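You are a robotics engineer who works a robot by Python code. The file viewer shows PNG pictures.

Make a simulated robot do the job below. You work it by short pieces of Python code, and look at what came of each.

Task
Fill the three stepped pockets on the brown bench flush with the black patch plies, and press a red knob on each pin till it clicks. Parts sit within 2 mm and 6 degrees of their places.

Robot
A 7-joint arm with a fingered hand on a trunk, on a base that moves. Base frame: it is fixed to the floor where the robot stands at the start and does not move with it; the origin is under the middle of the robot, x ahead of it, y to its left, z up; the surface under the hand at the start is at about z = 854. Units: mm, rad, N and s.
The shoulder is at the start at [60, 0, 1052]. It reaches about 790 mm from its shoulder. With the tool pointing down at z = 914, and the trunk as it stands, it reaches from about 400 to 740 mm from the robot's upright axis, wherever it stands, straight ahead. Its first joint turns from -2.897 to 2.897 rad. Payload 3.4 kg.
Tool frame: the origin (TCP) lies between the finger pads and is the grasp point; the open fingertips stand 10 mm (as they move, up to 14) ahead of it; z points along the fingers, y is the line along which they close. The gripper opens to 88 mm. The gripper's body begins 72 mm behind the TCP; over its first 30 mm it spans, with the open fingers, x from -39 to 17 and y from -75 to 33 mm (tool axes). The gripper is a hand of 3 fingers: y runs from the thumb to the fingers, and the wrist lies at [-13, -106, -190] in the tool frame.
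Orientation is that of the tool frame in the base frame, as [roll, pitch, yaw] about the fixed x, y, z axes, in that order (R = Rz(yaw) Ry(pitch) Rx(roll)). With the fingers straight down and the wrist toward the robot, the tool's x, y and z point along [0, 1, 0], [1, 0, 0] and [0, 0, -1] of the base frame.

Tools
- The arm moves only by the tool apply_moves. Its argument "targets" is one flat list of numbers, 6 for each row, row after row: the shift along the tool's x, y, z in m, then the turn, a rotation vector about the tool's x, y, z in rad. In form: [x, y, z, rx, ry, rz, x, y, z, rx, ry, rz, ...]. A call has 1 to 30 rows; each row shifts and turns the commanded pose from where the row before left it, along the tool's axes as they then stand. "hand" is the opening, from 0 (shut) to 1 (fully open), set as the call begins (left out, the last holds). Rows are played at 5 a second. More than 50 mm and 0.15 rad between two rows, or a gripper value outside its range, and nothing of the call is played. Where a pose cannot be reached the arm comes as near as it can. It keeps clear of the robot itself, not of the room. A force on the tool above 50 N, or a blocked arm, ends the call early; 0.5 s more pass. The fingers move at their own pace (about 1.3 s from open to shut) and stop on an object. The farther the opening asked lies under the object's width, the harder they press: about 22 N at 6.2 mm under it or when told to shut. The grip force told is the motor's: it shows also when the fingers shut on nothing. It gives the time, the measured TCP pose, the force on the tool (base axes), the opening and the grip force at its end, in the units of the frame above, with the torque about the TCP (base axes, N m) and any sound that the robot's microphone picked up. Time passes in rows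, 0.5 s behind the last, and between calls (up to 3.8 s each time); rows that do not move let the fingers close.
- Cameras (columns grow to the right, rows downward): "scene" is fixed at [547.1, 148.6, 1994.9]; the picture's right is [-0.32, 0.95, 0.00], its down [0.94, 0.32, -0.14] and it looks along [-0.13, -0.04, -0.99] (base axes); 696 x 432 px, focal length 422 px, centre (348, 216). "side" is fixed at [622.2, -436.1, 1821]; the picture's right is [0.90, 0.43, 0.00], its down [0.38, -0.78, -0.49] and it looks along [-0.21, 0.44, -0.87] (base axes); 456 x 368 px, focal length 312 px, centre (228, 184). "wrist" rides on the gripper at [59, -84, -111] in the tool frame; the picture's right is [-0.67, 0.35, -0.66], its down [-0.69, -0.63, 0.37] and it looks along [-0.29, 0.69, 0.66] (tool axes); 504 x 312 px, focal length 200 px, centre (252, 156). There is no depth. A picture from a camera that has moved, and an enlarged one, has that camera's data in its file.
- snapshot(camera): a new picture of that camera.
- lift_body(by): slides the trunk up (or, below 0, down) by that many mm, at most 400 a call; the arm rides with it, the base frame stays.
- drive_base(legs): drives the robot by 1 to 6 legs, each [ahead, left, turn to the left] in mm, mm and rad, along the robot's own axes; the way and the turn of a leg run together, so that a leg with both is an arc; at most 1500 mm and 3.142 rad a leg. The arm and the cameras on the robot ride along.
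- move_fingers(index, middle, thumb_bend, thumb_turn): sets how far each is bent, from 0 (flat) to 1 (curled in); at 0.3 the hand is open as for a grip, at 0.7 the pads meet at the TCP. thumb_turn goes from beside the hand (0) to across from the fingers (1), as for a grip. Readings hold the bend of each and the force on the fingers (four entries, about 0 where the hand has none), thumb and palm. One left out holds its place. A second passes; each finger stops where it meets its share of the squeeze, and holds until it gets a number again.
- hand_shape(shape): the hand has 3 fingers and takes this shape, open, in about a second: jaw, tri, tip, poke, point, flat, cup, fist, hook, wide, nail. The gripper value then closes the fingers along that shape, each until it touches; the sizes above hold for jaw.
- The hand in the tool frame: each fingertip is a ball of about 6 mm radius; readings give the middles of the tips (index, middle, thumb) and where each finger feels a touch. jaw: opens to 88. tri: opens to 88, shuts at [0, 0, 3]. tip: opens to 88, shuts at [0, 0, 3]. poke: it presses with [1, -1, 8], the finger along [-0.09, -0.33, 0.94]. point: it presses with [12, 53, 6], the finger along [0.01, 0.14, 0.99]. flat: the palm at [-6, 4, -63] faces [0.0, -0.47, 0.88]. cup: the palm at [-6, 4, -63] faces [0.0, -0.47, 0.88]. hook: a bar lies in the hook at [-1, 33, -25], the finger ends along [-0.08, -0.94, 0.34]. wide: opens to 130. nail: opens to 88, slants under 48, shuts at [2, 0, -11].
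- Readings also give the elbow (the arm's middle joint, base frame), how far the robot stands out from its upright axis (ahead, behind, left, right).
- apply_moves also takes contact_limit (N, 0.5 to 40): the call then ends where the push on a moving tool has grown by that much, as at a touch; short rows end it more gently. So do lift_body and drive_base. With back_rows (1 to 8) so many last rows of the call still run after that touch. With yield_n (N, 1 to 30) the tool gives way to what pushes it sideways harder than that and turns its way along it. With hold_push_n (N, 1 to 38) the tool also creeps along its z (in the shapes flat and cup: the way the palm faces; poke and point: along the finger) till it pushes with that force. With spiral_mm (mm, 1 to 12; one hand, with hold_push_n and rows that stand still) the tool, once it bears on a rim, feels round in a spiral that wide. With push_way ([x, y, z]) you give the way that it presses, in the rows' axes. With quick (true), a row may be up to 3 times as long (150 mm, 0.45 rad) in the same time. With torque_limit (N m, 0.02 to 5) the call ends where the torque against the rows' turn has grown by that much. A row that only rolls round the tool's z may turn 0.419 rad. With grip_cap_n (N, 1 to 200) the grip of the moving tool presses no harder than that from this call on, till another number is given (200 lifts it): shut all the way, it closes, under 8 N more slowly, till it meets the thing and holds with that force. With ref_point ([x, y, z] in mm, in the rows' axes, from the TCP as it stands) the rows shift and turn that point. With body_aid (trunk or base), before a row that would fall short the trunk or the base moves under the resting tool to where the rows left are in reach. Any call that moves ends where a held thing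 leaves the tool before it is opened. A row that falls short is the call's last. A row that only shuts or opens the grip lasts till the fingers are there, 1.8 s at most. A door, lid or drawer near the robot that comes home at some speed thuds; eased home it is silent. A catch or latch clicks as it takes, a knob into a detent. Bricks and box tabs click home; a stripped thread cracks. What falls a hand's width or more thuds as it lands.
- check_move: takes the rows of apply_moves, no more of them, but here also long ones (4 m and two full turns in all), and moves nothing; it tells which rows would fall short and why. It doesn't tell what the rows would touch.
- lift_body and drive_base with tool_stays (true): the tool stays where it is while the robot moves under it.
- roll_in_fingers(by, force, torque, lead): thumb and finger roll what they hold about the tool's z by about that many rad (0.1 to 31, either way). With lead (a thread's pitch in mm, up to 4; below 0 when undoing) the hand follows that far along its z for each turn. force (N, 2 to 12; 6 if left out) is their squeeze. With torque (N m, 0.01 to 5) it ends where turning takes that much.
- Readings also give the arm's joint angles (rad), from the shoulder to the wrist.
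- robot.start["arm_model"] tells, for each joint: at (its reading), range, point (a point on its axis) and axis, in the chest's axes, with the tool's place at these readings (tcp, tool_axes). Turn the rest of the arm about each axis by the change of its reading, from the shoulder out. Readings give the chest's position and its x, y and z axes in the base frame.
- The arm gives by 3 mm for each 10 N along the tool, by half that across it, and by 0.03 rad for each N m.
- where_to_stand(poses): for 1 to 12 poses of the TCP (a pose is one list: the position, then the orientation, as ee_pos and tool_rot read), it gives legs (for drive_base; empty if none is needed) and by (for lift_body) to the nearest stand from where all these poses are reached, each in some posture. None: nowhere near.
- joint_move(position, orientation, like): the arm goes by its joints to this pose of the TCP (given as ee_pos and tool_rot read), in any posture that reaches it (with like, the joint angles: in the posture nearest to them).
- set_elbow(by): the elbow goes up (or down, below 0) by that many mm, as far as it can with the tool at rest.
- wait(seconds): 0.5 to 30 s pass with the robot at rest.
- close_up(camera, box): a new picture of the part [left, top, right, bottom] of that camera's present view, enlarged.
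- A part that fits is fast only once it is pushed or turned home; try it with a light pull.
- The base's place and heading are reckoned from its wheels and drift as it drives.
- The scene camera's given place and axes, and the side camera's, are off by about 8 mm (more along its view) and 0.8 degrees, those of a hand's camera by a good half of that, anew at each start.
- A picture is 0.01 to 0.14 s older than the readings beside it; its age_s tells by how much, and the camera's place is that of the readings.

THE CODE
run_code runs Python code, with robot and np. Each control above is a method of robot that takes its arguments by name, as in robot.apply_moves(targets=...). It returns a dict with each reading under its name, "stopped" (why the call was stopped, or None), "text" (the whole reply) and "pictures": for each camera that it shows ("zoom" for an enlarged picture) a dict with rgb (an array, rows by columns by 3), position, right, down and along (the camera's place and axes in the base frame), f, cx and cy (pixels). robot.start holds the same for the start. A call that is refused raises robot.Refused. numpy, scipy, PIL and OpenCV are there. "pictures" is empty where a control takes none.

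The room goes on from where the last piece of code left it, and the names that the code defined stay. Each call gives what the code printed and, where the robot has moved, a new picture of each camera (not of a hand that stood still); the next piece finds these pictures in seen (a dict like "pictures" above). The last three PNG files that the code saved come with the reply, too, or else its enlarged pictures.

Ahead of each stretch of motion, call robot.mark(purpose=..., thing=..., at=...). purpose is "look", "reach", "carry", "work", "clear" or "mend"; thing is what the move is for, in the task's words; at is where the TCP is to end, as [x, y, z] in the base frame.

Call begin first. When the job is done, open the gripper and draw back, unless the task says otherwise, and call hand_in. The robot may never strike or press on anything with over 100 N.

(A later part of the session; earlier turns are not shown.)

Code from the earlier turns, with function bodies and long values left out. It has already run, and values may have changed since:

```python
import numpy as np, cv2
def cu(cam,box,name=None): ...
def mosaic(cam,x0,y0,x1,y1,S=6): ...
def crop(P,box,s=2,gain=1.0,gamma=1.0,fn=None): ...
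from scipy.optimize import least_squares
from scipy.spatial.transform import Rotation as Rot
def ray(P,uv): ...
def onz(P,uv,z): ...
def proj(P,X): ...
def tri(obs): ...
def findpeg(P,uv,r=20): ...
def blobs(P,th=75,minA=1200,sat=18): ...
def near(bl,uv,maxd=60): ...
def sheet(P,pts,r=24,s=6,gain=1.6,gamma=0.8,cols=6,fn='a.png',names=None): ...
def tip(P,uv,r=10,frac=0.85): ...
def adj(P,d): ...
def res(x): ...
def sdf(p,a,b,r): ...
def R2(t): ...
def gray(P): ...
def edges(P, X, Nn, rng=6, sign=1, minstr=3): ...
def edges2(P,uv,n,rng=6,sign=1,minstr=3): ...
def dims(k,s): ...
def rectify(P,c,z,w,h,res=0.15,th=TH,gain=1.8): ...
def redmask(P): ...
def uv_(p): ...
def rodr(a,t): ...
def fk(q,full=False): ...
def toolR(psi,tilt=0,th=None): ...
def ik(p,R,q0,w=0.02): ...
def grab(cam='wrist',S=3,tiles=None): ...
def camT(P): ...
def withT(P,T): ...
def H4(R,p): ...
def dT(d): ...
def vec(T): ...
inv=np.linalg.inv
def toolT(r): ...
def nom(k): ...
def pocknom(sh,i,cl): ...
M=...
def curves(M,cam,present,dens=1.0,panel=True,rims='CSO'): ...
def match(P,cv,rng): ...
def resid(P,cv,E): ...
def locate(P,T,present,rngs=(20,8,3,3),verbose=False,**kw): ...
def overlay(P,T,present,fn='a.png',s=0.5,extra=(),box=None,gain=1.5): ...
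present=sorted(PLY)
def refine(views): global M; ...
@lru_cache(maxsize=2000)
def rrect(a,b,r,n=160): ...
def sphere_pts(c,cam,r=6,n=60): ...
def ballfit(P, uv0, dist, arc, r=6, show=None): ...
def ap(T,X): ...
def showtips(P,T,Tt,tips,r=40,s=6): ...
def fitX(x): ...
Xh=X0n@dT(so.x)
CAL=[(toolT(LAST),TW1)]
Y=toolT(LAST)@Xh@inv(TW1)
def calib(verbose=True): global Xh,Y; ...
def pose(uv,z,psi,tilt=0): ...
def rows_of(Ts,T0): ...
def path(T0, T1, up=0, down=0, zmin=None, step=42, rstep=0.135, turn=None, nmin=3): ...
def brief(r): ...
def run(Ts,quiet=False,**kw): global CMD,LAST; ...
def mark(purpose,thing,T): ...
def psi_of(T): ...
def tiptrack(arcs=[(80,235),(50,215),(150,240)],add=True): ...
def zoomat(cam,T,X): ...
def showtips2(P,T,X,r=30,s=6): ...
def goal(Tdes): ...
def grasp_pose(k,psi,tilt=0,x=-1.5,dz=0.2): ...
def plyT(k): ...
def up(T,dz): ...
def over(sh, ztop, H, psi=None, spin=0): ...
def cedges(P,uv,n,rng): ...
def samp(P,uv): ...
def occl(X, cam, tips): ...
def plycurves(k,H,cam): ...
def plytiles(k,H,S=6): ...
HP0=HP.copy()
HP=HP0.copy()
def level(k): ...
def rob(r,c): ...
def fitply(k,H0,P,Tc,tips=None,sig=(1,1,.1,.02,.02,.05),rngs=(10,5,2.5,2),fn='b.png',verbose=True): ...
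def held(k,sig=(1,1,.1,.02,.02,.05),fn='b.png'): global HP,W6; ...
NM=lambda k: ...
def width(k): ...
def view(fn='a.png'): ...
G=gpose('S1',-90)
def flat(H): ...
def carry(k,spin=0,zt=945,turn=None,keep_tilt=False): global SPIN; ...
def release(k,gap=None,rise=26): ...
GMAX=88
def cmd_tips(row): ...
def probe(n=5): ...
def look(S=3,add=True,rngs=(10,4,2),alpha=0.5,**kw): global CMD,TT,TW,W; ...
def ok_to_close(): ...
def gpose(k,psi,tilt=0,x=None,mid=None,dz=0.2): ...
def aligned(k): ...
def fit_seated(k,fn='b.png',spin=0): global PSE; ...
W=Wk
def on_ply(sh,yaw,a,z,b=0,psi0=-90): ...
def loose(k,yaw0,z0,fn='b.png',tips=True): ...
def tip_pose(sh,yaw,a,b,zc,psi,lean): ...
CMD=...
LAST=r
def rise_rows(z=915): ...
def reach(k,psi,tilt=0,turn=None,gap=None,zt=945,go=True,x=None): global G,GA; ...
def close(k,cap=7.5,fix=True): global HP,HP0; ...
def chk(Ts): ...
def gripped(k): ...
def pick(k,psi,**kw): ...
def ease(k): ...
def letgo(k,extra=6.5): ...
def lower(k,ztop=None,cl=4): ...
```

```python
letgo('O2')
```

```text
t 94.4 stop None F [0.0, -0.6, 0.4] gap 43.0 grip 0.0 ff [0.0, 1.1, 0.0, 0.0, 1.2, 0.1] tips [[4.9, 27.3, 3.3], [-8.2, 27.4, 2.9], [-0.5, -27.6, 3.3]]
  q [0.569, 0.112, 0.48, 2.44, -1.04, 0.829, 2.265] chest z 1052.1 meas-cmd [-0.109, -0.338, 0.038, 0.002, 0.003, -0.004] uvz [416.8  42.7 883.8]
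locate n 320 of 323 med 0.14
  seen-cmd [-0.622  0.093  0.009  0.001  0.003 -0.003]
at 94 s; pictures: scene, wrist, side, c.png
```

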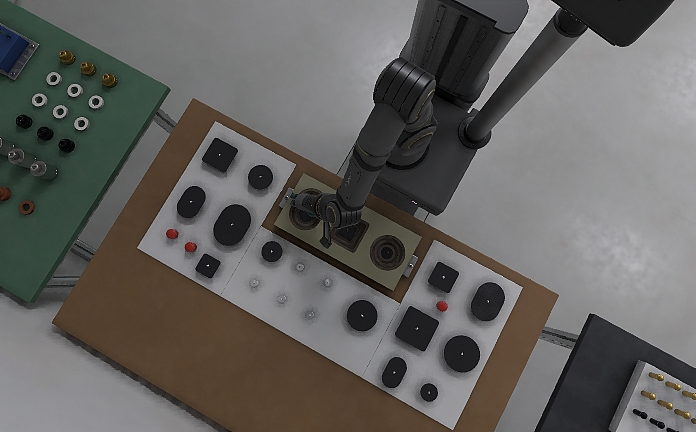

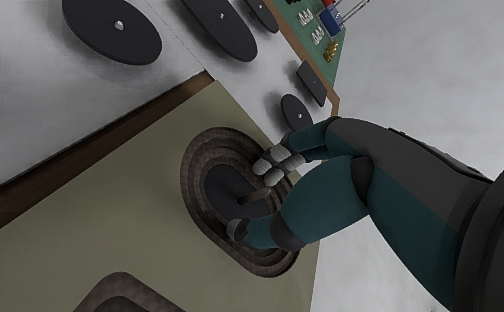

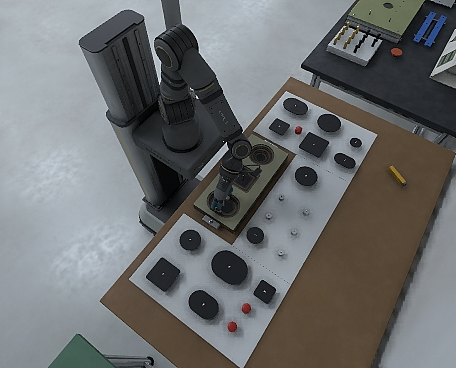

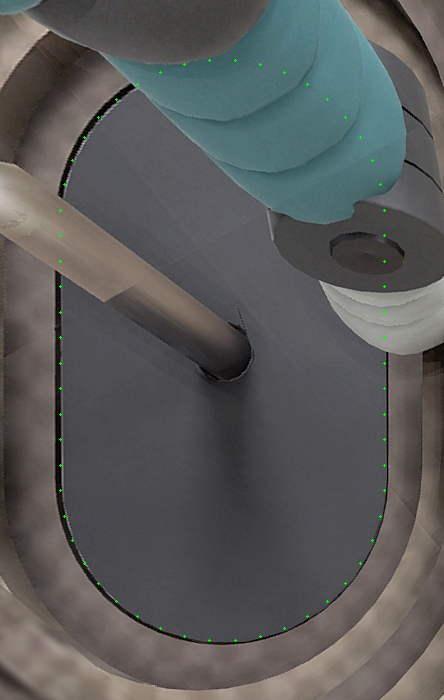

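```python
def locate(P,T,present,rngs=(20,8,3,3),verbose=False,prior=False,**kw):
    Tp=T.copy(); Xi=inv(Xh)
    for rng in rngs:
        Q=withT(P,T); cv=curves(M,T[:3,3],present,**kw); E=match(Q,cv,rng); c=max(0.4,rng/8)
        def rs(d):
            Tn=T@dT(d); r=rob(resid(withT(P,Tn),cv,E),c)/max(c,0.6)
            return np.r_[r,vec(inv(Tp@Xi)@Tn@Xi)/[.8,.8,.8,.002,.002,.002]] if prior else r
        so=least_squares(rs,np.zeros(6),x_scale=[1,1,1,.005,.005,.005]); T=T@dT(so.x)
    r=resid(withT(P,T),cv,match(withT(P,T),cv,rngs[-1]))
    if verbose: print('locate n',(np.abs(r)<0.8).sum(),'of',len(r),'med',np.median(np.abs(r)).round(2),end=' ')
    return T
def look(S=3,add=True,rngs=(10,4,2),alpha=0.5,**kw):
    global W,TW,TT,CMD
    W=grab('wrist',S); T0=inv(Y)@toolT(LAST)@Xh
    TW=locate(W,T0,present,rngs,True,prior=True,**kw)
    dv=vec(inv(T0@inv(Xh))@TW@inv(Xh))
    if np.linalg.norm(dv[:3])>3.2 or np.linalg.norm(dv[3:])>0.012: print('WARNING locate off',dv)
    elif add: CAL.append((toolT(LAST),TW)); calib(False)
    TT=TW@inv(Xh); e=vec(inv(CMD)@Y@TT); print('  seen-cmd',np.round(e,3).tolist()); CMD=CMD@dT(e*alpha)
def ply_yaw(spin=None):
    T=TT@HP; return np.degrees(np.arctan2(T[1,0],T[0,0])-SPIN+np.pi)%360-180
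if pick('S3',-90) and carry('S3') and aligned('S3') and lower('S3'): ease('S3')
```

```text
14 rows: every row is in reach
t 99.4 stop None F [0.5, 1.4, -0.4] gap 63.3 grip 0.1 ff [0.1, 0.0, 0.0, 0.0, 0.0, 0.1] tips [[5.4, 37.1, 3.4], [-9.2, 38.8, 2.7], [-0.6, -38.8, 2.3]]
  q [0.457, 1.173, 0.335, 0.73, -1.0, 1.187, 1.56] chest z 1051.6 meas-cmd [-0.456, -1.121, -0.222, 0.001, 0.003, -0.006] uvz [ 677.9 -116.3  875.8]
locate n 88 of 89 med 0.11   seen-cmd [0.57, 0.016, -0.812, 0.001, 0.003, -0.006]
off grasp [ 0.63   0.023 -0.907  0.001  0.003 -0.006] tips z [873.1 873.7 874.2]
t 101.6 stop None F [-0.1, 0.6, 0.5] gap 47.5 grip 7.3 ff [4.4, 2.8, 0.0, 0.0, 7.2, 0.0] tips [[4.5, 29.6, 3.0], [-9.1, 29.2, 2.6], [-0.5, -29.6, 3.4]]
  q [0.457, 1.169, 0.333, 0.738, -1.0, 1.185, 1.566] chest z 1051.6 meas-cmd [0.484, -0.413, 0.261, 0.002, 0.001, -0.002] uvz [ 678.7 -117.   875.1]
locate n 82 of 84 med 0.16   seen-cmd [0.407, -0.892, -0.37, 0.002, 0.0, -0.003]
HP [-1.25  0.39  1.19] touch [[4.8, 25.4, 3.3], [-9.5, 25.0, 3.3], [0.1, -26.1, 3.5]]
ply n [122, 76, 32] inl 220 shift [-0.114  0.128 -0.068 -0.008 -0.012  0.006] edge 0.55
ply in table: off pin [ 260.43 -280.27] top z 874.45 yaw 0.34 tilt [-0.68  0.48] touch [[4.8, 25.4, 3.3], [-9.5, 25.0, 3.3], [0.1, -26.1, 3.5]]
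14 rows: every row is in reach
t 105.8 stop None F [-0.2, 0.6, -0.3] gap 47.2 grip 7.7 ff [4.3, 2.6, 0.0, 0.0, 7.1, 0.0] tips [[4.5, 29.6, 3.0], [-9.1, 29.2, 2.6], [-0.5, -29.6, 3.4]]
  q [0.319, 0.086, 0.681, 2.342, -0.737, 1.122, 2.386] chest z 1051.0 meas-cmd [2.481, -2.158, 0.249, 0.001, -0.004, 0.001] uvz [420.6 165.9 912.5]
locate n 496 of 501 med 0.12   seen-cmd [1.004, -1.482, -0.013, 0.002, -0.003, 0.0]
ply n [125, 74, 27] inl 188 shift [ 0.587  0.241  0.339  0.008  0.004 -0.001] edge 0.59
ply in table: off pin [1.55 1.71] top z 911.9 yaw -0.04 tilt [-0.2  0.1] touch [[5.6, 26.4, 2.6], [-9.1, 25.9, 2.7], [0.0, -26.2, 3.0]]
t 107.6 stop None F [0.5, 0.5, -0.5] gap 47.1 grip 7.6 ff [4.3, 2.9, 0.0, 0.0, 7.2, 0.0] tips [[4.5, 29.6, 3.0], [-9.1, 29.2, 2.6], [-0.5, -29.6, 3.4]]
  q [0.298, 0.175, 0.663, 2.365, -0.822, 1.082, 2.492] chest z 1050.9 meas-cmd [0.55, 0.446, 1.247, 0.001, -0.004, 0.002] uvz [418.1 163.1 886.6]
locate n 454 of 462 med 0.14   seen-cmd [-0.135, 0.251, 0.519, 0.001, -0.003, 0.0]
ply n [145, 76, 21] inl 201 shift [ 0.059  0.342  0.453 -0.005 -0.006  0.004] edge 0.69
ply in table: off pin [-0.11  0.1 ] top z 886.85 yaw 0.23 tilt [-0.53  0.42] touch [[4.6, 25.4, 3.7], [-9.1, 25.7, 2.9], [-0.3, -26.0, 2.8]]
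tips z above ply level [11.9 12.3 11.5]
t 108.6 stop None F [0.2, 0.1, -0.9] gap 48.4 grip 2.0 ff [1.7, 0.9, 0.1, 0.0, 2.4, 0.0] tips [[4.5, 29.6, 3.0], [-9.4, 30.1, 4.5], [0.2, -31.7, 2.9]]
  q [0.3, 0.175, 0.661, 2.365, -0.822, 1.082, 2.491] chest z 1051.0 meas-cmd [0.467, 0.56, 1.247, 0.001, -0.002, 0.002] uvz [418.  163.  886.6]
locate n 451 of 462 med 0.14   seen-cmd [-0.142, 0.442, 0.549, 0.001, -0.003, 0.0]
ply n [154, 76, 23] inl 212 shift [ 0.316  0.522  0.128  0.006 -0.014 -0.013] edge 0.45
ply in table: off pin [0.2  0.44] top z 886.95 yaw -0.51 tilt [-1.33  0.07] touch [[5.5, 26.3, 2.9], [-9.2, 25.8, 4.5], [0.4, -26.2, 3.4]]
at 109 s; pictures: scene, wrist, side, a.png, b.png
```

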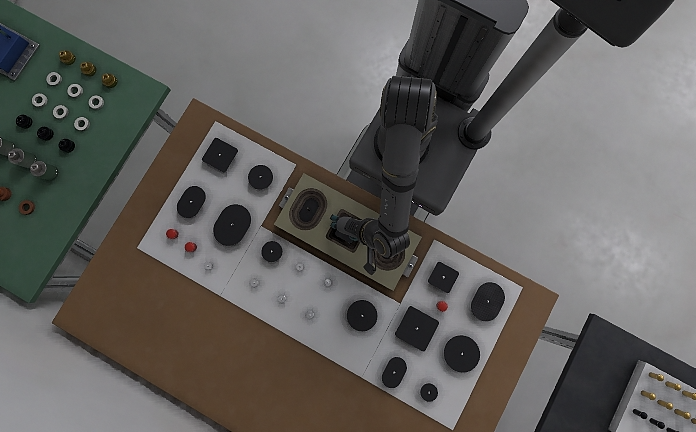

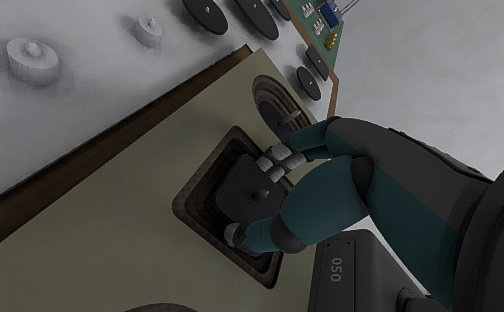

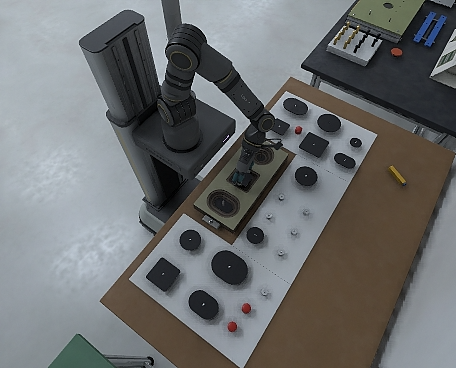

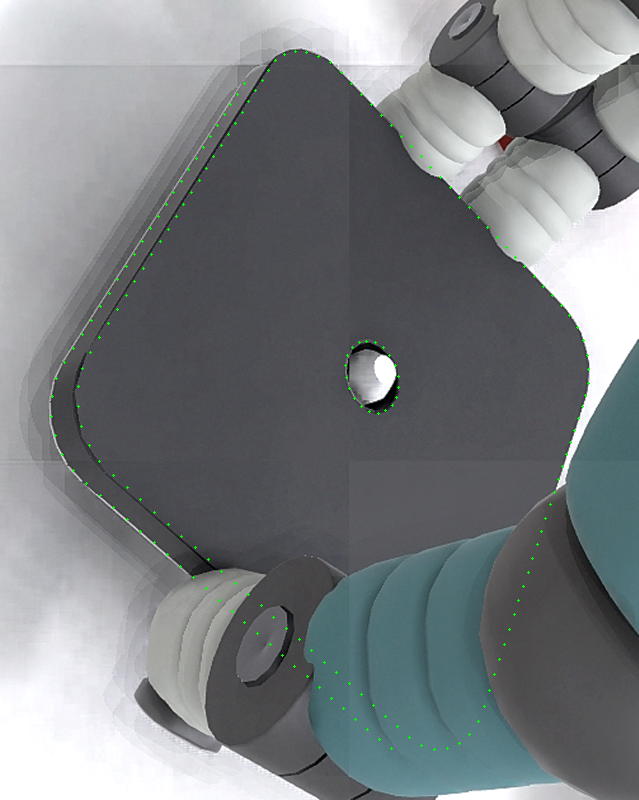

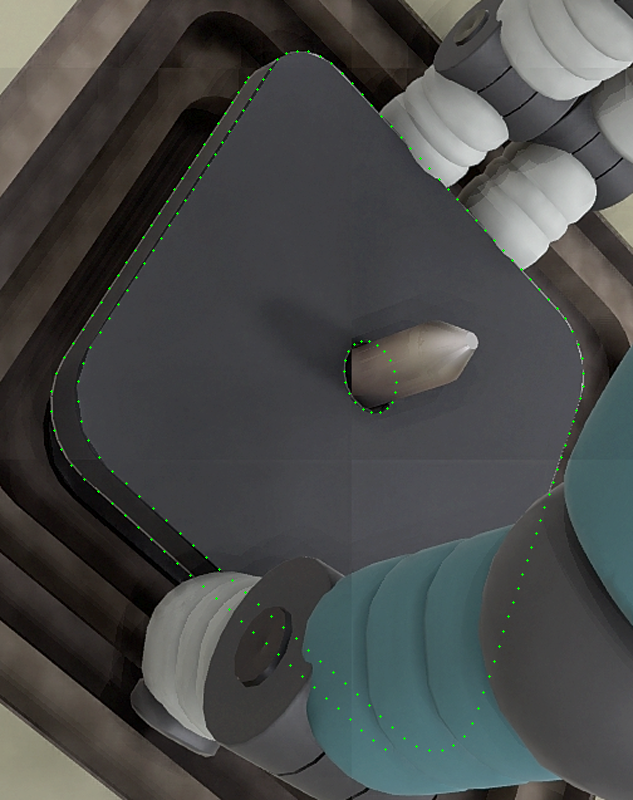

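```python
letgo('S3'); y=loose('S3',0,level('S3'),fn=None)
```

```text
t 109.7 stop None F [-0.1, -0.4, 0.5] gap 57.0 grip 0.0 ff [0.2, 0.3, 0.0, 0.0, 1.5, 0.0] tips [[4.6, 34.6, 2.9], [-9.4, 35.7, 4.3], [0.5, -34.3, 2.5]]
  q [0.3, 0.175, 0.661, 2.365, -0.822, 1.082, 2.491] chest z 1051.0 meas-cmd [0.498, 0.758, 1.147, 0.001, -0.002, 0.002] uvz [418.  162.8 886.7]
locate n 457 of 469 med 0.14   seen-cmd [-0.163, 0.616, 0.432, 0.001, -0.003, 0.001]
ply n [127, 18, 18] inl 145 shift [ 0.41   0.25   0.471 -0.007  0.007 -0.004] edge 0.84
loose ply [0.41 0.25 0.47] yaw -0.24 tilt [0.39 0.4 ]
at 110 s; pictures: scene, wrist, side, c.png
```

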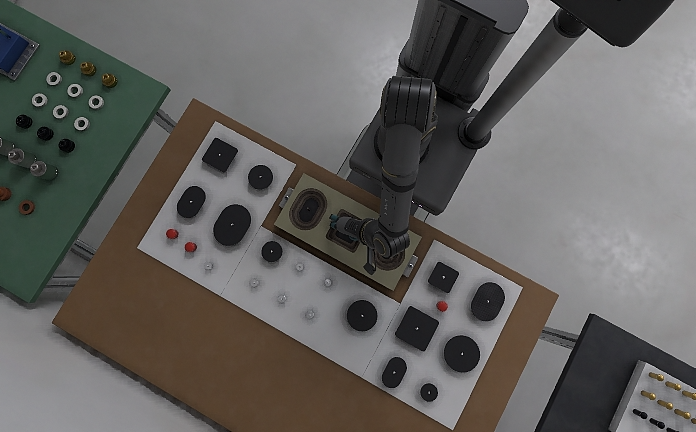

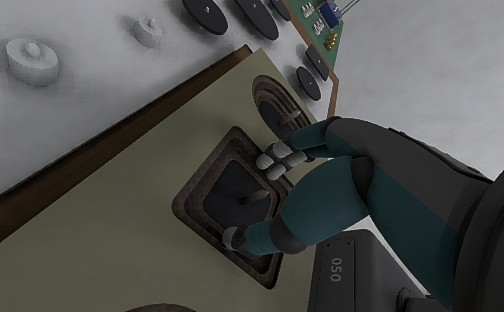

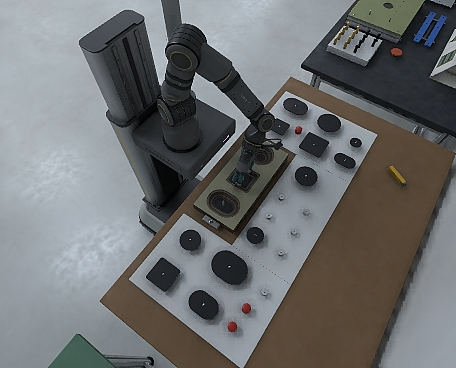

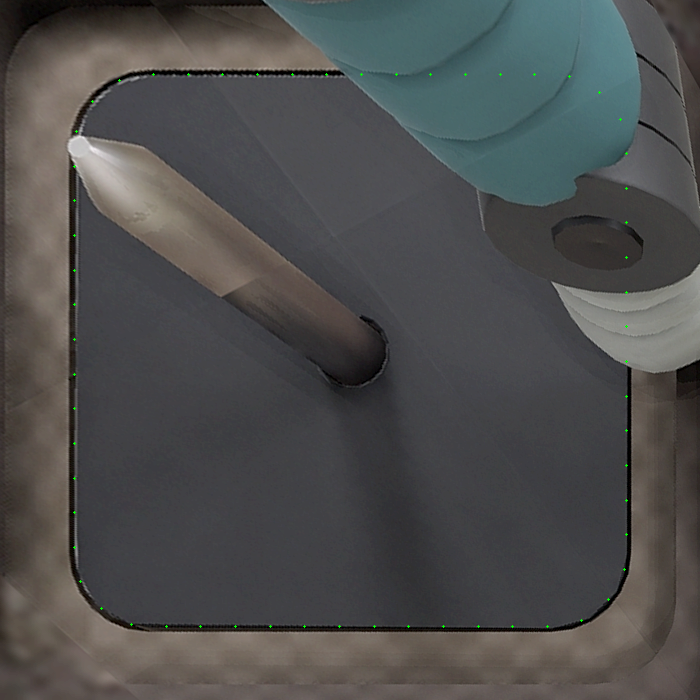

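```python
def wd(Ts):
    S=np.array(LAST['chest position'])+np.array([60*np.cos(-0.171),60*np.sin(-0.171),0])
    return [int(np.linalg.norm(ap(T,[-13,-106,-190])[0]-S)) for T in Ts]
G=gpose('C2',40); T1=Y@G; Ts=rise_rows(); Ts+=path(Ts[-1],up(T1,24),up=34,down=46)+[up(T1,12),up(T1,4),T1]
print(wd(Ts)); chk(Ts)
T2=Y@pose(M['c']['PC'],912,90); Ts2=path(T1,T2,up=56,down=33); print(wd(Ts2))
r=robot.check_move(targets=[float(v) for v in rows_of(Ts[::2]+[T1]+Ts2[::2]+[T2,up(T2,-30)],CMD).ravel()]); print(r['text'])
```

```text
[284, 287, 286, 292, 303, 314, 325, 337, 350, 363, 377, 392, 408, 426, 445, 466, 488, 512, 537, 548, 550, 549, 549, 549]
24 rows: every row is in reach
[549, 536, 505, 473, 442, 412, 385, 359, 334, 312, 298, 296]
every row is in reach
fingertips at the last pose, as now bent (base frame): [[456.0, 249.0, 877.0], [469.0, 247.0, 876.0], [450.0, 180.0, 877.0]]
at 110 s; pictures: scene, wrist, side
```

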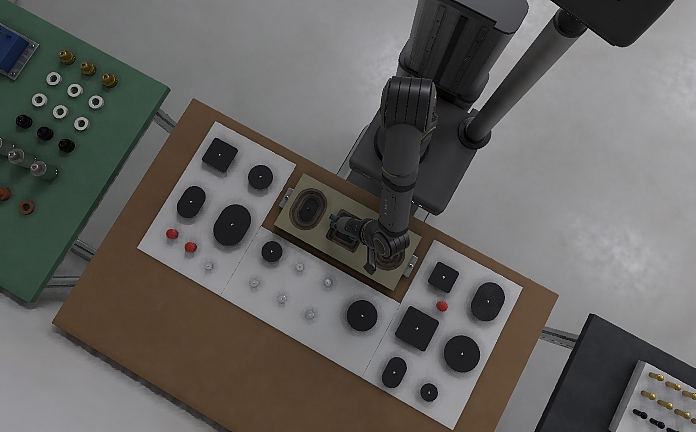

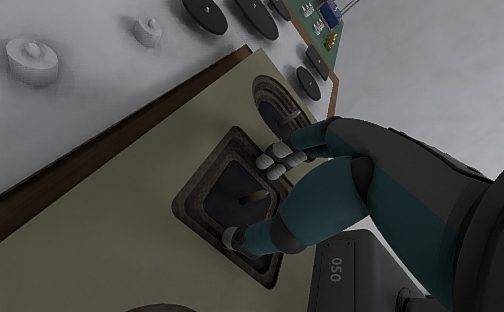

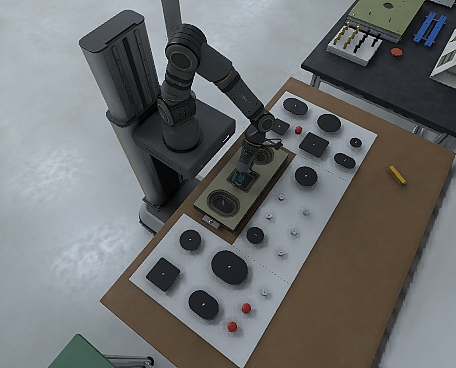

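```python
okk=pick('C2',40,gap=-1,zt=958); print(okk)
```

```text
24 rows: every row is in reach
t 115.3 stop None F [0.3, 0.3, -0.2] gap 60.6 grip 0.0 ff [0.0, 0.1, 0.1, 0.0, 0.0, 0.0] tips [[4.6, 34.6, 2.9], [-9.4, 35.7, 4.3], [-0.1, -36.5, 3.1]]
  q [-0.185, 1.286, 1.005, 0.85, -1.131, 0.737, 0.264] chest z 1051.3 meas-cmd [-0.002, 0.132, 1.681, 0.003, 0.005, 0.001] uvz [676.3 545.1 873.9]
locate n 75 of 76 med 0.2   seen-cmd [0.055, 0.786, 0.712, 0.002, 0.005, 0.0]
off grasp [4.50e-02 1.09e+00 3.12e-01 2.00e-03 5.00e-03 1.00e-03] tips z [872.3 870.8 872.2]
t 117.9 stop None F [1.9, 1.2, 0.0] gap 36.3 grip 7.4 ff [5.1, 3.7, 0.1, 0.1, 6.2, 0.0] tips [[4.9, 22.8, 3.9], [-10.2, 23.3, 4.0], [0.7, -27.5, 2.4]]
  q [-0.18, 1.279, 1.004, 0.864, -1.131, 0.735, 0.271] chest z 1051.3 meas-cmd [0.437, 0.284, -0.925, 0.0, 0.002, 0.001] uvz [676.  545.4 876.8]
locate n 63 of 65 med 0.23   seen-cmd [0.584, 0.834, -0.876, -0.0, 0.001, -0.005]
HP [-2.07 -1.17  2.21] touch [[3.5, 20.8, 3.8], [-8.6, 19.3, 3.8], [-0.1, -22.1, 2.9]]
ply n [122, 54, 28] inl 163 shift [ 0.522  0.121 -0.332 -0.012  0.005 -0.   ] edge 0.09
ply in table: off pin [260.5  260.13] top z 874.19 yaw -0.0 tilt [0.29 0.69] touch [[3.5, 20.8, 3.8], [-8.6, 19.3, 3.8], [-0.1, -22.1, 2.9]]
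True
at 118 s; pictures: scene, wrist, side, a.png
```

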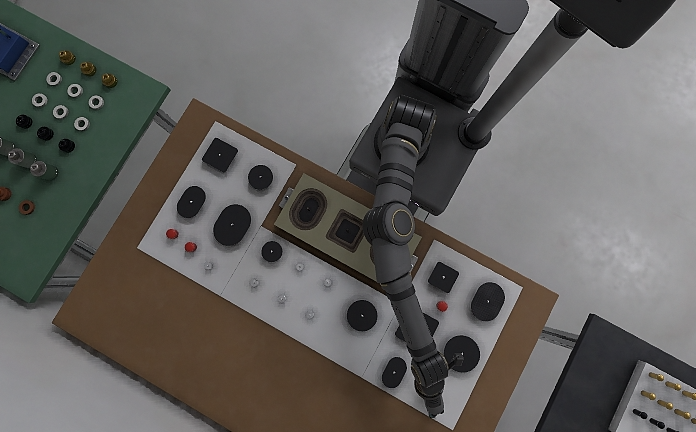

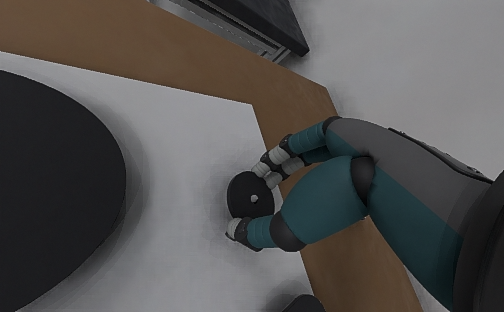

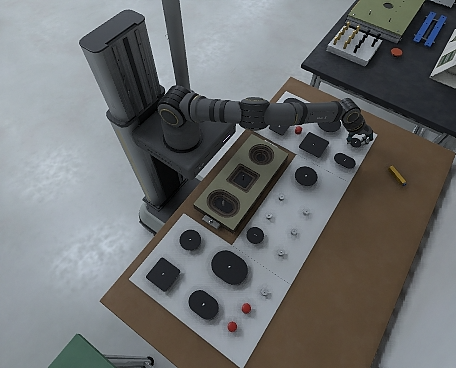

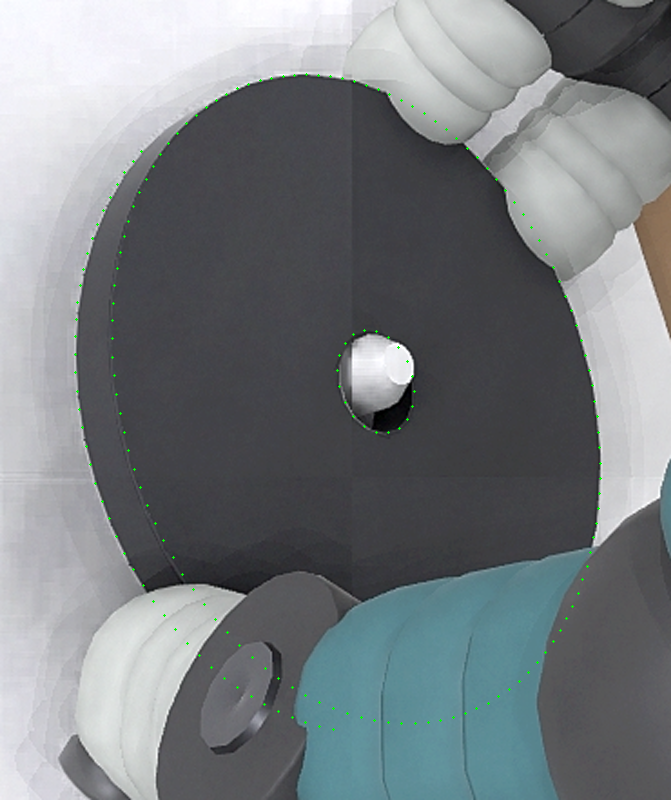

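```python
def on_pin(k):
    T=TT@HP; return np.linalg.norm(T[:2,3]-M['c']['P'+k[0]])<1.3 and np.degrees(np.linalg.norm(T[:2,2]))<4 and T[2,3]<level(k)+17
if carry('C2',spin=50) and aligned('C2') and lower('C2') and on_pin('C2'): letgo('C2',5)
print(LAST['elbow'])
```

```text
14 rows: every row is in reach
t 121.4 stop None F [-0.1, -0.1, -0.3] gap 35.0 grip 7.8 ff [4.2, 3.3, 0.0, 0.0, 7.3, 0.0] tips [[4.7, 22.1, 3.6], [-8.7, 21.8, 4.0], [0.5, -28.3, 2.7]]
  q [1.34, 1.302, 1.693, 2.334, -0.876, 0.956, -0.744] chest z 1051.9 meas-cmd [2.008, 1.284, -1.729, 0.005, -0.002, 0.002] uvz [412.5 285.5 915.8]
locate n 331 of 332 med 0.19   seen-cmd [1.723, 0.51, -1.338, 0.005, -0.005, 0.003]
ply n [109, 47, 36] inl 163 shift [-0.701 -1.005 -0.431  0.006  0.     0.   ] edge 0.48
ply in table: off pin [-1.41 -0.84] top z 912.32 yaw 49.82 tilt [-0.58  0.69] touch [[4.0, 18.7, 4.1], [-7.2, 19.2, 3.7], [0.0, -24.0, 3.1]]
t 123.2 stop None F [3.0, -0.1, 0.1] gap 35.0 grip 7.3 ff [4.9, 4.4, 0.0, 0.0, 7.9, 0.0] tips [[3.7, 22.4, 3.4], [-8.4, 23.2, 4.0], [0.1, -28.2, 2.2]]
  q [1.318, 1.339, 1.583, 2.347, -0.974, 0.899, -0.747] chest z 1054.5 meas-cmd [-1.364, -0.164, -1.348, 0.005, -0.002, 0.003] uvz [415.5 285.2 885.1]
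locate n 295 of 297 med 0.18   seen-cmd [0.298, 0.098, -0.923, 0.004, -0.004, 0.003]
ply n [115, 55, 18] inl 172 shift [ 0.818  0.01   0.222 -0.006 -0.006  0.   ] edge 0.61
ply in table: off pin [0.15 0.72] top z 881.98 yaw 49.81 tilt [-1.07  0.64] touch [[4.3, 18.9, 4.2], [-8.6, 18.4, 3.1], [0.2, -23.8, 1.5]]
tips z above ply level [12.8 12.2 14.2]
t 124.9 stop None F [-0.1, -1.9, 1.3] gap 50.5 grip 0.0 ff [2.3, 0.0, 0.0, 0.0, 0.4, 0.0] tips [[4.7, 29.4, 3.8], [-9.9, 30.8, 2.8], [-0.3, -30.0, 2.6]]
  q [1.319, 1.337, 1.585, 2.349, -0.972, 0.899, -0.747] chest z 1054.5 meas-cmd [1.129, -1.056, -0.247, 0.005, -0.002, 0.003] uvz [413.  284.3 884. ]
locate n 295 of 297 med 0.18   seen-cmd [1.047, -0.434, -1.275, 0.004, -0.004, 0.004]
[217.9, -101.0, 1115.3]
at 125 s; pictures: scene, wrist, side, b.png, c.png
```

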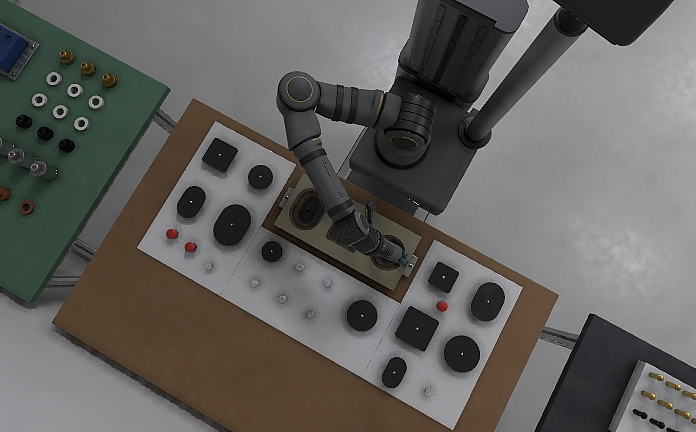

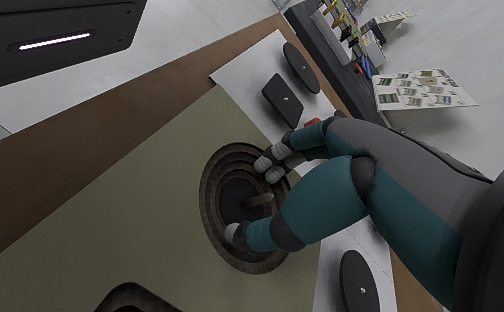

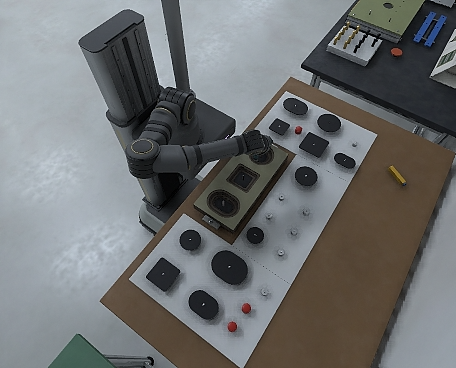

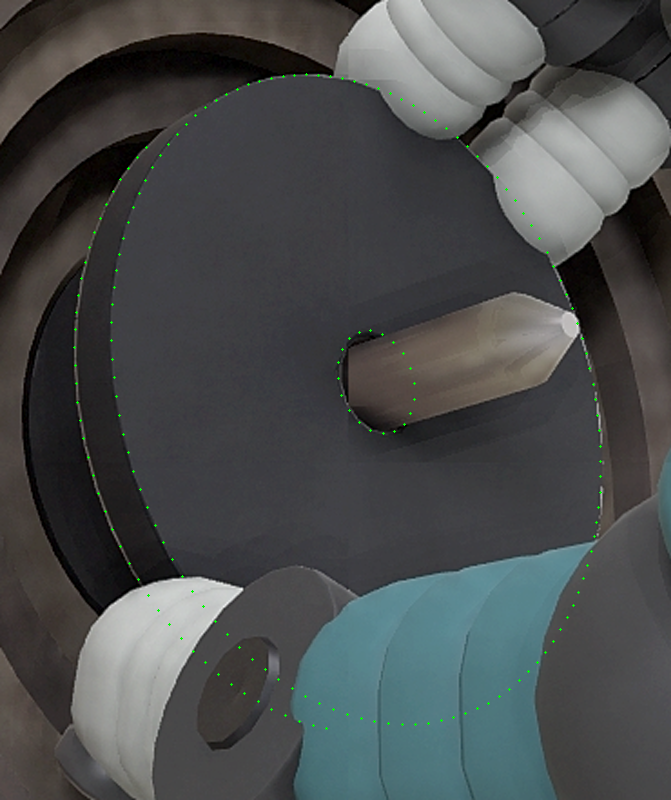

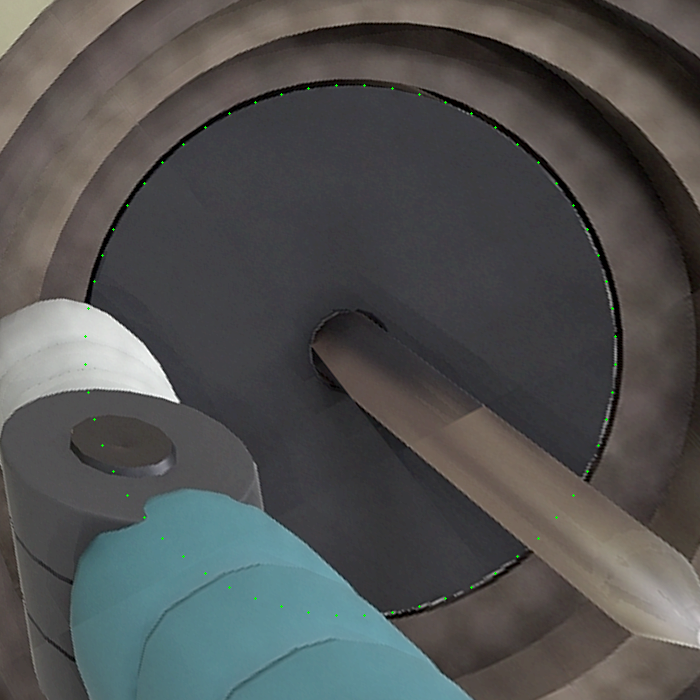

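```python
def flat(H):
    R=H[:3,:3]; z=R[:,2]; zt=HP0[:3,2] if GA[2] else np.array([0,0,-1.]); ax=np.cross(z,zt); return H4(Rot.from_rotvec(ax).as_matrix()@R,H[:3,3])
print(wd([Y@gpose('O3',90,-5)]))
okk=pick('O3',90,tilt=-5,gap=62); print(okk, LAST['elbow'])
```

```text
[557]
14 rows: every row is in reach
t 130.8 stop None F [0.1, 0.5, 0.4] gap 61.4 grip 0.0 ff [0.0, 0.0, 0.0, 0.0, 0.0, 0.1] tips [[5.2, 35.4, 2.1], [-10.4, 36.8, 2.2], [0.4, -37.2, 3.1]]
  q [0.098, 1.485, 1.428, 0.75, -0.881, 1.117, -1.108] chest z 1049.8 meas-cmd [0.756, 0.854, 0.655, -0.007, -0.0, -0.004] uvz [675.  444.9 874.8]
locate n 80 of 81 med 0.24   seen-cmd [0.182, 0.398, 0.89, -0.008, -0.001, -0.006]
off grasp [ 0.022  0.254  0.936 -0.008 -0.001 -0.005] tips z [872.2 873.5 871.1]
t 132.6 stop None F [0.0, 0.5, -0.5] gap 45.1 grip 8.0 ff [4.5, 2.3, 0.1, 0.0, 6.8, 0.0] tips [[4.6, 28.2, 3.3], [-10.1, 27.9, 3.7], [-0.2, -30.8, 3.0]]
  q [0.094, 1.484, 1.428, 0.744, -0.88, 1.121, -1.108] chest z 1049.8 meas-cmd [0.48, 1.791, 0.481, -0.003, 0.0, -0.003] uvz [675.3 445.7 875.2]
locate n 68 of 71 med 0.19   seen-cmd [-0.355, 1.181, 0.09, -0.003, 0.002, -0.004]
HP [-0.71 -1.55  1.22] touch [[5.7, 23.5, 3.2], [-10.4, 24.1, 3.6], [-0.1, -25.0, 3.5]]
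ply n [101, 56, 22] inl 159 shift [ 0.805  0.239 -0.101 -0.003 -0.001 -0.005] edge 0.23
ply in table: off pin [260.92 400.33] top z 874.42 yaw -0.27 tilt [-0.06  0.17] touch [[5.7, 23.5, 3.2], [-10.4, 24.1, 3.6], [-0.1, -25.0, 3.5]]
True [426.4, 116.9, 1065.8]
at 133 s; pictures: scene, wrist, side, a.png
```

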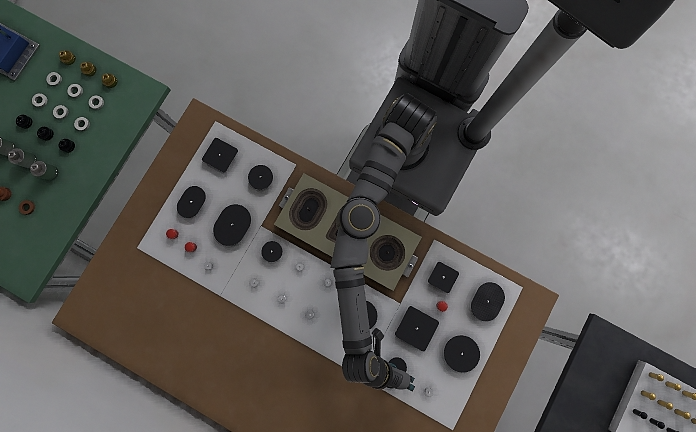

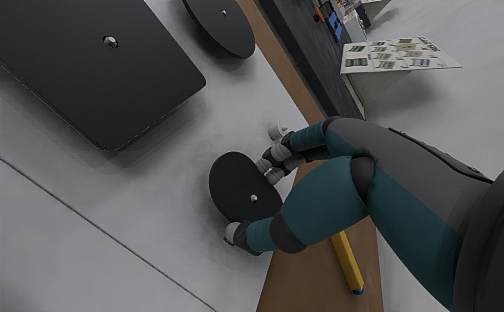

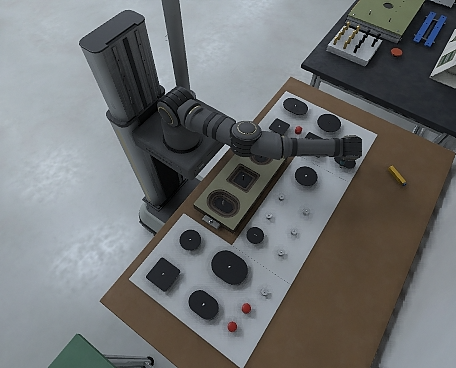

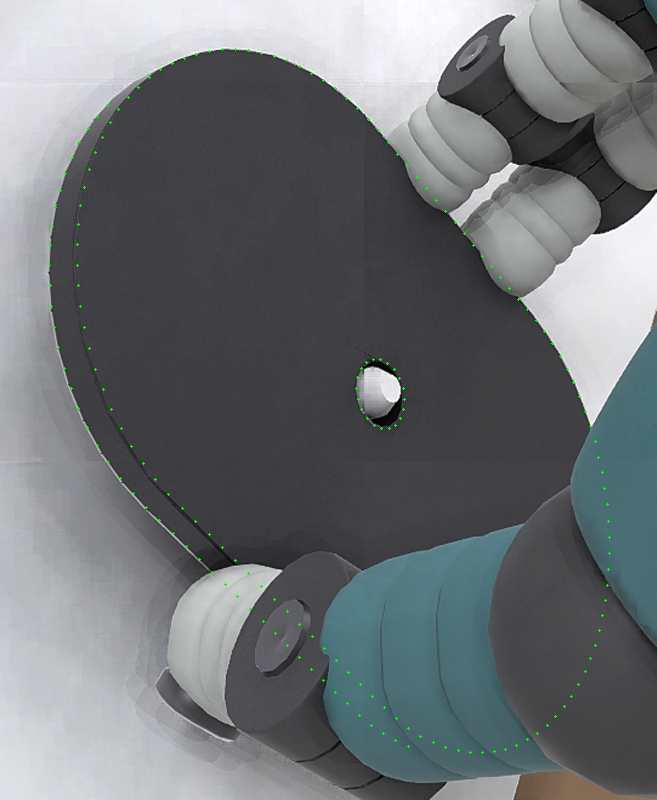

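```python
def elbow_pred(Ts):
    q=np.array(LAST['joint angles']); Rc=Rot.from_rotvec([0,0,-0.171]).as_matrix(); C=inv(H4(Rc,LAST['chest position'])); out=[]
    for T in Ts:
        Tc=C@T; q,e=ik(Tc[:3,3],Tc[:3,:3],q); out.append(int(fk(q,True)[2][3][2]+LAST['chest position'][2]))
    return out,q.round(2)
T1=Y@over('O',911.5,flat(HP)); print(elbow_pred(path(up(CMD,14),T1,up=56,down=33)+[up(T1,-25)]))
if carry('O3') and aligned('O3') and lower('O3') and on_pin('O3'): ease('O3')
print(LAST['elbow'])
```

```text
([1079, 1093, 1105, 1113, 1118, 1121, 1121, 1119, 1115, 1110, 1104, 1097, 1090, 1084, 1079, 1070], array([ 1.84,  1.5 ,  1.61,  2.02, -0.85,  1.41, -1.49]))
17 rows: every row is in reach
t 137.0 stop None F [0.1, -0.1, 0.1] gap 44.6 grip 7.9 ff [4.8, 2.1, 0.0, 0.1, 6.9, 0.0] tips [[6.3, 27.1, 2.8], [-10.1, 27.9, 3.7], [-0.6, -31.0, 2.2]]
  q [1.827, 1.499, 1.696, 2.011, -0.824, 1.47, -1.438] chest z 1049.0 meas-cmd [1.082, 1.282, -2.235, 0.004, -0.002, 0.0] uvz [413.9  46.  914.9]
locate n 590 of 597 med 0.15   seen-cmd [0.709, 0.181, -1.911, 0.004, -0.002, -0.001]
ply n [117, 56, 24] inl 172 shift [-0.164 -0.225 -0.21   0.001  0.014  0.018] edge 0.57
ply in table: off pin [-0.99 -0.15] top z 913.11 yaw 1.03 tilt [0.62 0.35] touch [[6.1, 22.7, 2.9], [-9.5, 23.0, 2.9], [0.0, -27.1, 1.7]]
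t 138.7 stop None F [0.8, -0.2, 0.1] gap 44.7 grip 7.3 ff [4.4, 2.0, 0.0, 0.0, 7.1, 0.0] tips [[6.3, 27.1, 2.8], [-10.1, 27.9, 3.7], [1.3, -31.5, 2.1]]
  q [1.834, 1.525, 1.627, 2.023, -0.869, 1.419, -1.456] chest z 1049.0 meas-cmd [-0.144, 1.084, 0.444, -0.004, -0.0, 0.002] uvz [415.6  46.1 887.3]
locate n 612 of 629 med 0.16   seen-cmd [-0.082, 0.888, -0.136, -0.004, 0.001, -0.001]
ply n [121, 53, 20] inl 176 shift [-0.025 -0.336  0.278  0.004 -0.003 -0.004] edge 0.82
ply in table: off pin [0.03 0.52] top z 886.63 yaw -0.16 tilt [ 0.61 -0.37] touch [[6.5, 23.4, 3.0], [-9.5, 23.0, 3.2], [1.2, -26.4, 2.2]]
tips z above ply level [12.4 12.9 12.9]
t 139.6 stop None F [0.0, -0.9, -0.6] gap 46.5 grip 2.4 ff [1.8, 0.8, 0.1, 0.0, 2.9, 0.0] tips [[5.1, 27.4, 2.9], [-10.1, 27.9, 3.7], [0.3, -32.1, 3.0]]
  q [1.834, 1.525, 1.627, 2.023, -0.869, 1.417, -1.454] chest z 1049.0 meas-cmd [-0.127, 1.183, 0.443, -0.004, -0.0, 0.002] uvz [415.5  46.2 887.3]
locate n 616 of 633 med 0.15   seen-cmd [-0.041, 1.002, -0.007, -0.004, 0.001, -0.0]
ply n [130, 53, 21] inl 188 shift [-0.005 -0.678  0.143 -0.006 -0.008 -0.007] edge 0.38
ply in table: off pin [-0.   -0.04] top z 886.64 yaw -0.58 tilt [ 0.17 -0.01] touch [[4.7, 23.1, 2.9], [-9.9, 23.1, 2.7], [-0.1, -27.1, 2.3]]
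[84.0, -98.8, 1064.1]
at 140 s; pictures: scene, wrist, side, b.png
```

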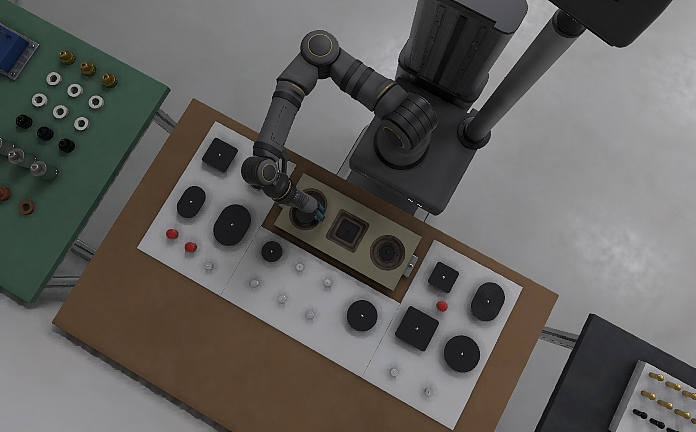

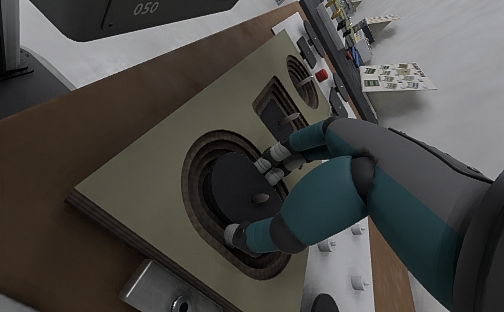

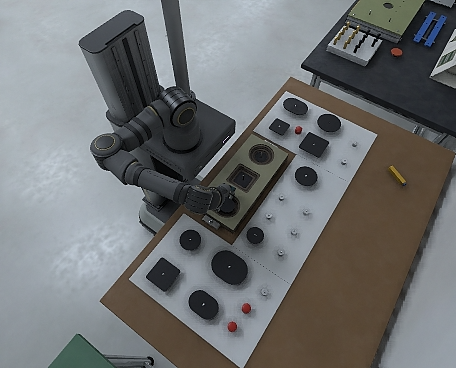

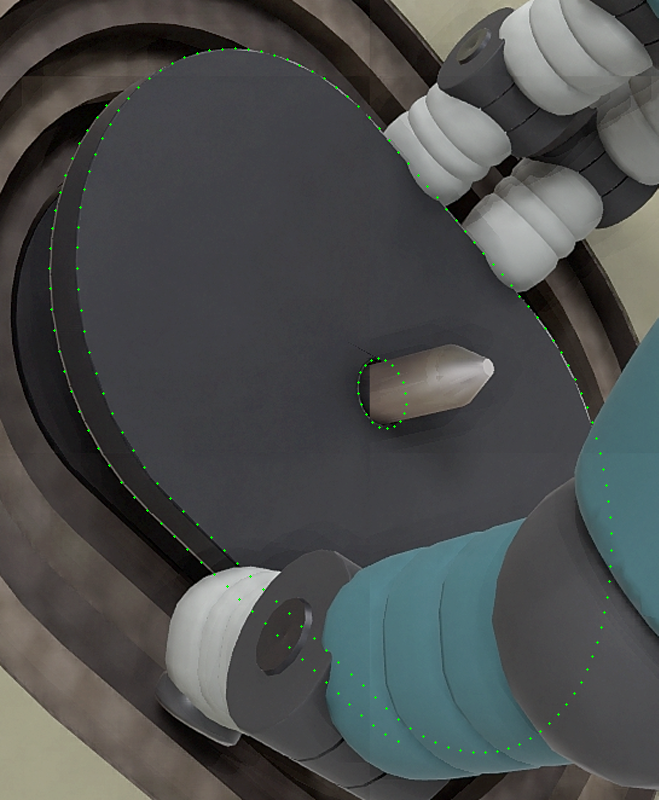

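```python
letgo('O3',6)
def plan_seq(seq):
    T=CMD; q0=LAST['joint angles']; keep=dict(LAST)
    for nm,uv,z,psi in seq:
        T1=Y@pose(uv,z,psi); Ts=path(up(T,20),T1,up=40,down=50)
        if abs(Rot.from_matrix(T[:3,:3].T@T1[:3,:3]).as_rotvec()[2])>3: print('180!')
        e,q=elbow_pred(Ts); print(nm,'elbow min/end',min(e),e[-1],q,'wd',min(wd(Ts)),max(wd(Ts))); LAST['joint angles']=q; T=T1
    LAST['joint angles']=q0
c=M['c']
plan_seq([('C3',c['C3'],875,90),('PC',c['PC'],890,90),('S4',c['S4'],875,90),('PS',c['PS'],890,90),('mid',(560,-20),945,0),('O4',c['O4'],875,-90),('PO',c['PO'],890,-90),('C4',c['C4'],875,-90),('PC',c['PC'],890,-90),('S5',c['S5'],875,-90),('PS',c['PS'],890,-90),('C5',c['C5'],875,-90),('PC',c['PC'],890,-90)])
```

```text
t 141.1 stop None F [-0.3, -2.0, 1.0] gap 55.4 grip 0.0 ff [1.9, 0.1, 0.0, 0.1, 0.4, 0.0] tips [[5.2, 31.9, 3.5], [-9.6, 32.4, 2.8], [-0.6, -34.9, 3.0]]
  q [1.834, 1.525, 1.627, 2.023, -0.869, 1.419, -1.456] chest z 1049.0 meas-cmd [-0.103, 0.773, 0.338, -0.004, -0.0, 0.002] uvz [415.5  45.8 887.4]
locate n 623 of 641 med 0.15   seen-cmd [-0.041, 0.61, -0.152, -0.004, 0.001, -0.0]
C3 elbow min/end 1060 1060 [ 1.2   1.52  1.55  1.2  -0.88  1.58 -1.58] wd 367 511
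PC elbow min/end 1074 1117 [ 1.32  1.31  1.61  2.34 -0.92  0.9  -0.77] wd 291 512
S4 elbow min/end 1125 1174 [ 0.68  1.05  1.43  2.22 -1.02  0.53 -0.29] wd 296 320
PS elbow min/end 1080 1080 [ 1.65  1.46  1.63  2.24 -0.88  1.21 -1.1 ] wd 293 321
mid elbow min/end 1090 1205 [ 1.67  0.91  1.46  1.92 -1.07  0.63  0.16] wd 315 397
O4 elbow min/end 1164 1164 [ 1.08  1.02  0.73  1.21 -1.39  1.04  1.57] wd 391 510
PO elbow min/end 1177 1304 [ 1.17  0.15  1.11  2.43 -1.07  0.93  2.29] wd 267 510
C4 elbow min/end 1287 1287 [ 1.27  0.32  0.68  2.25 -1.38  0.7   2.05] wd 272 312
PC elbow min/end 1264 1264 [ 0.24  0.53  1.05  2.12 -0.87  1.45  2.85] wd 266 341
S5 elbow min/end 1255 1255 [ 1.18  0.54  0.34  1.84 -1.24  0.57  1.64] wd 269 403
PS elbow min/end 1266 1300 [ 0.58  0.2   0.96  2.37 -0.86  1.13  2.53] wd 270 404
C5 elbow min/end 1174 1174 [-0.06  0.97  0.72  1.29 -1.07  1.62  2.49] wd 288 498
PC elbow min/end 1188 1273 [ 0.14  0.46  0.92  2.12 -0.81  1.4   2.8 ] wd 341 498
at 141 s; pictures: scene, wrist, side, c.png
```

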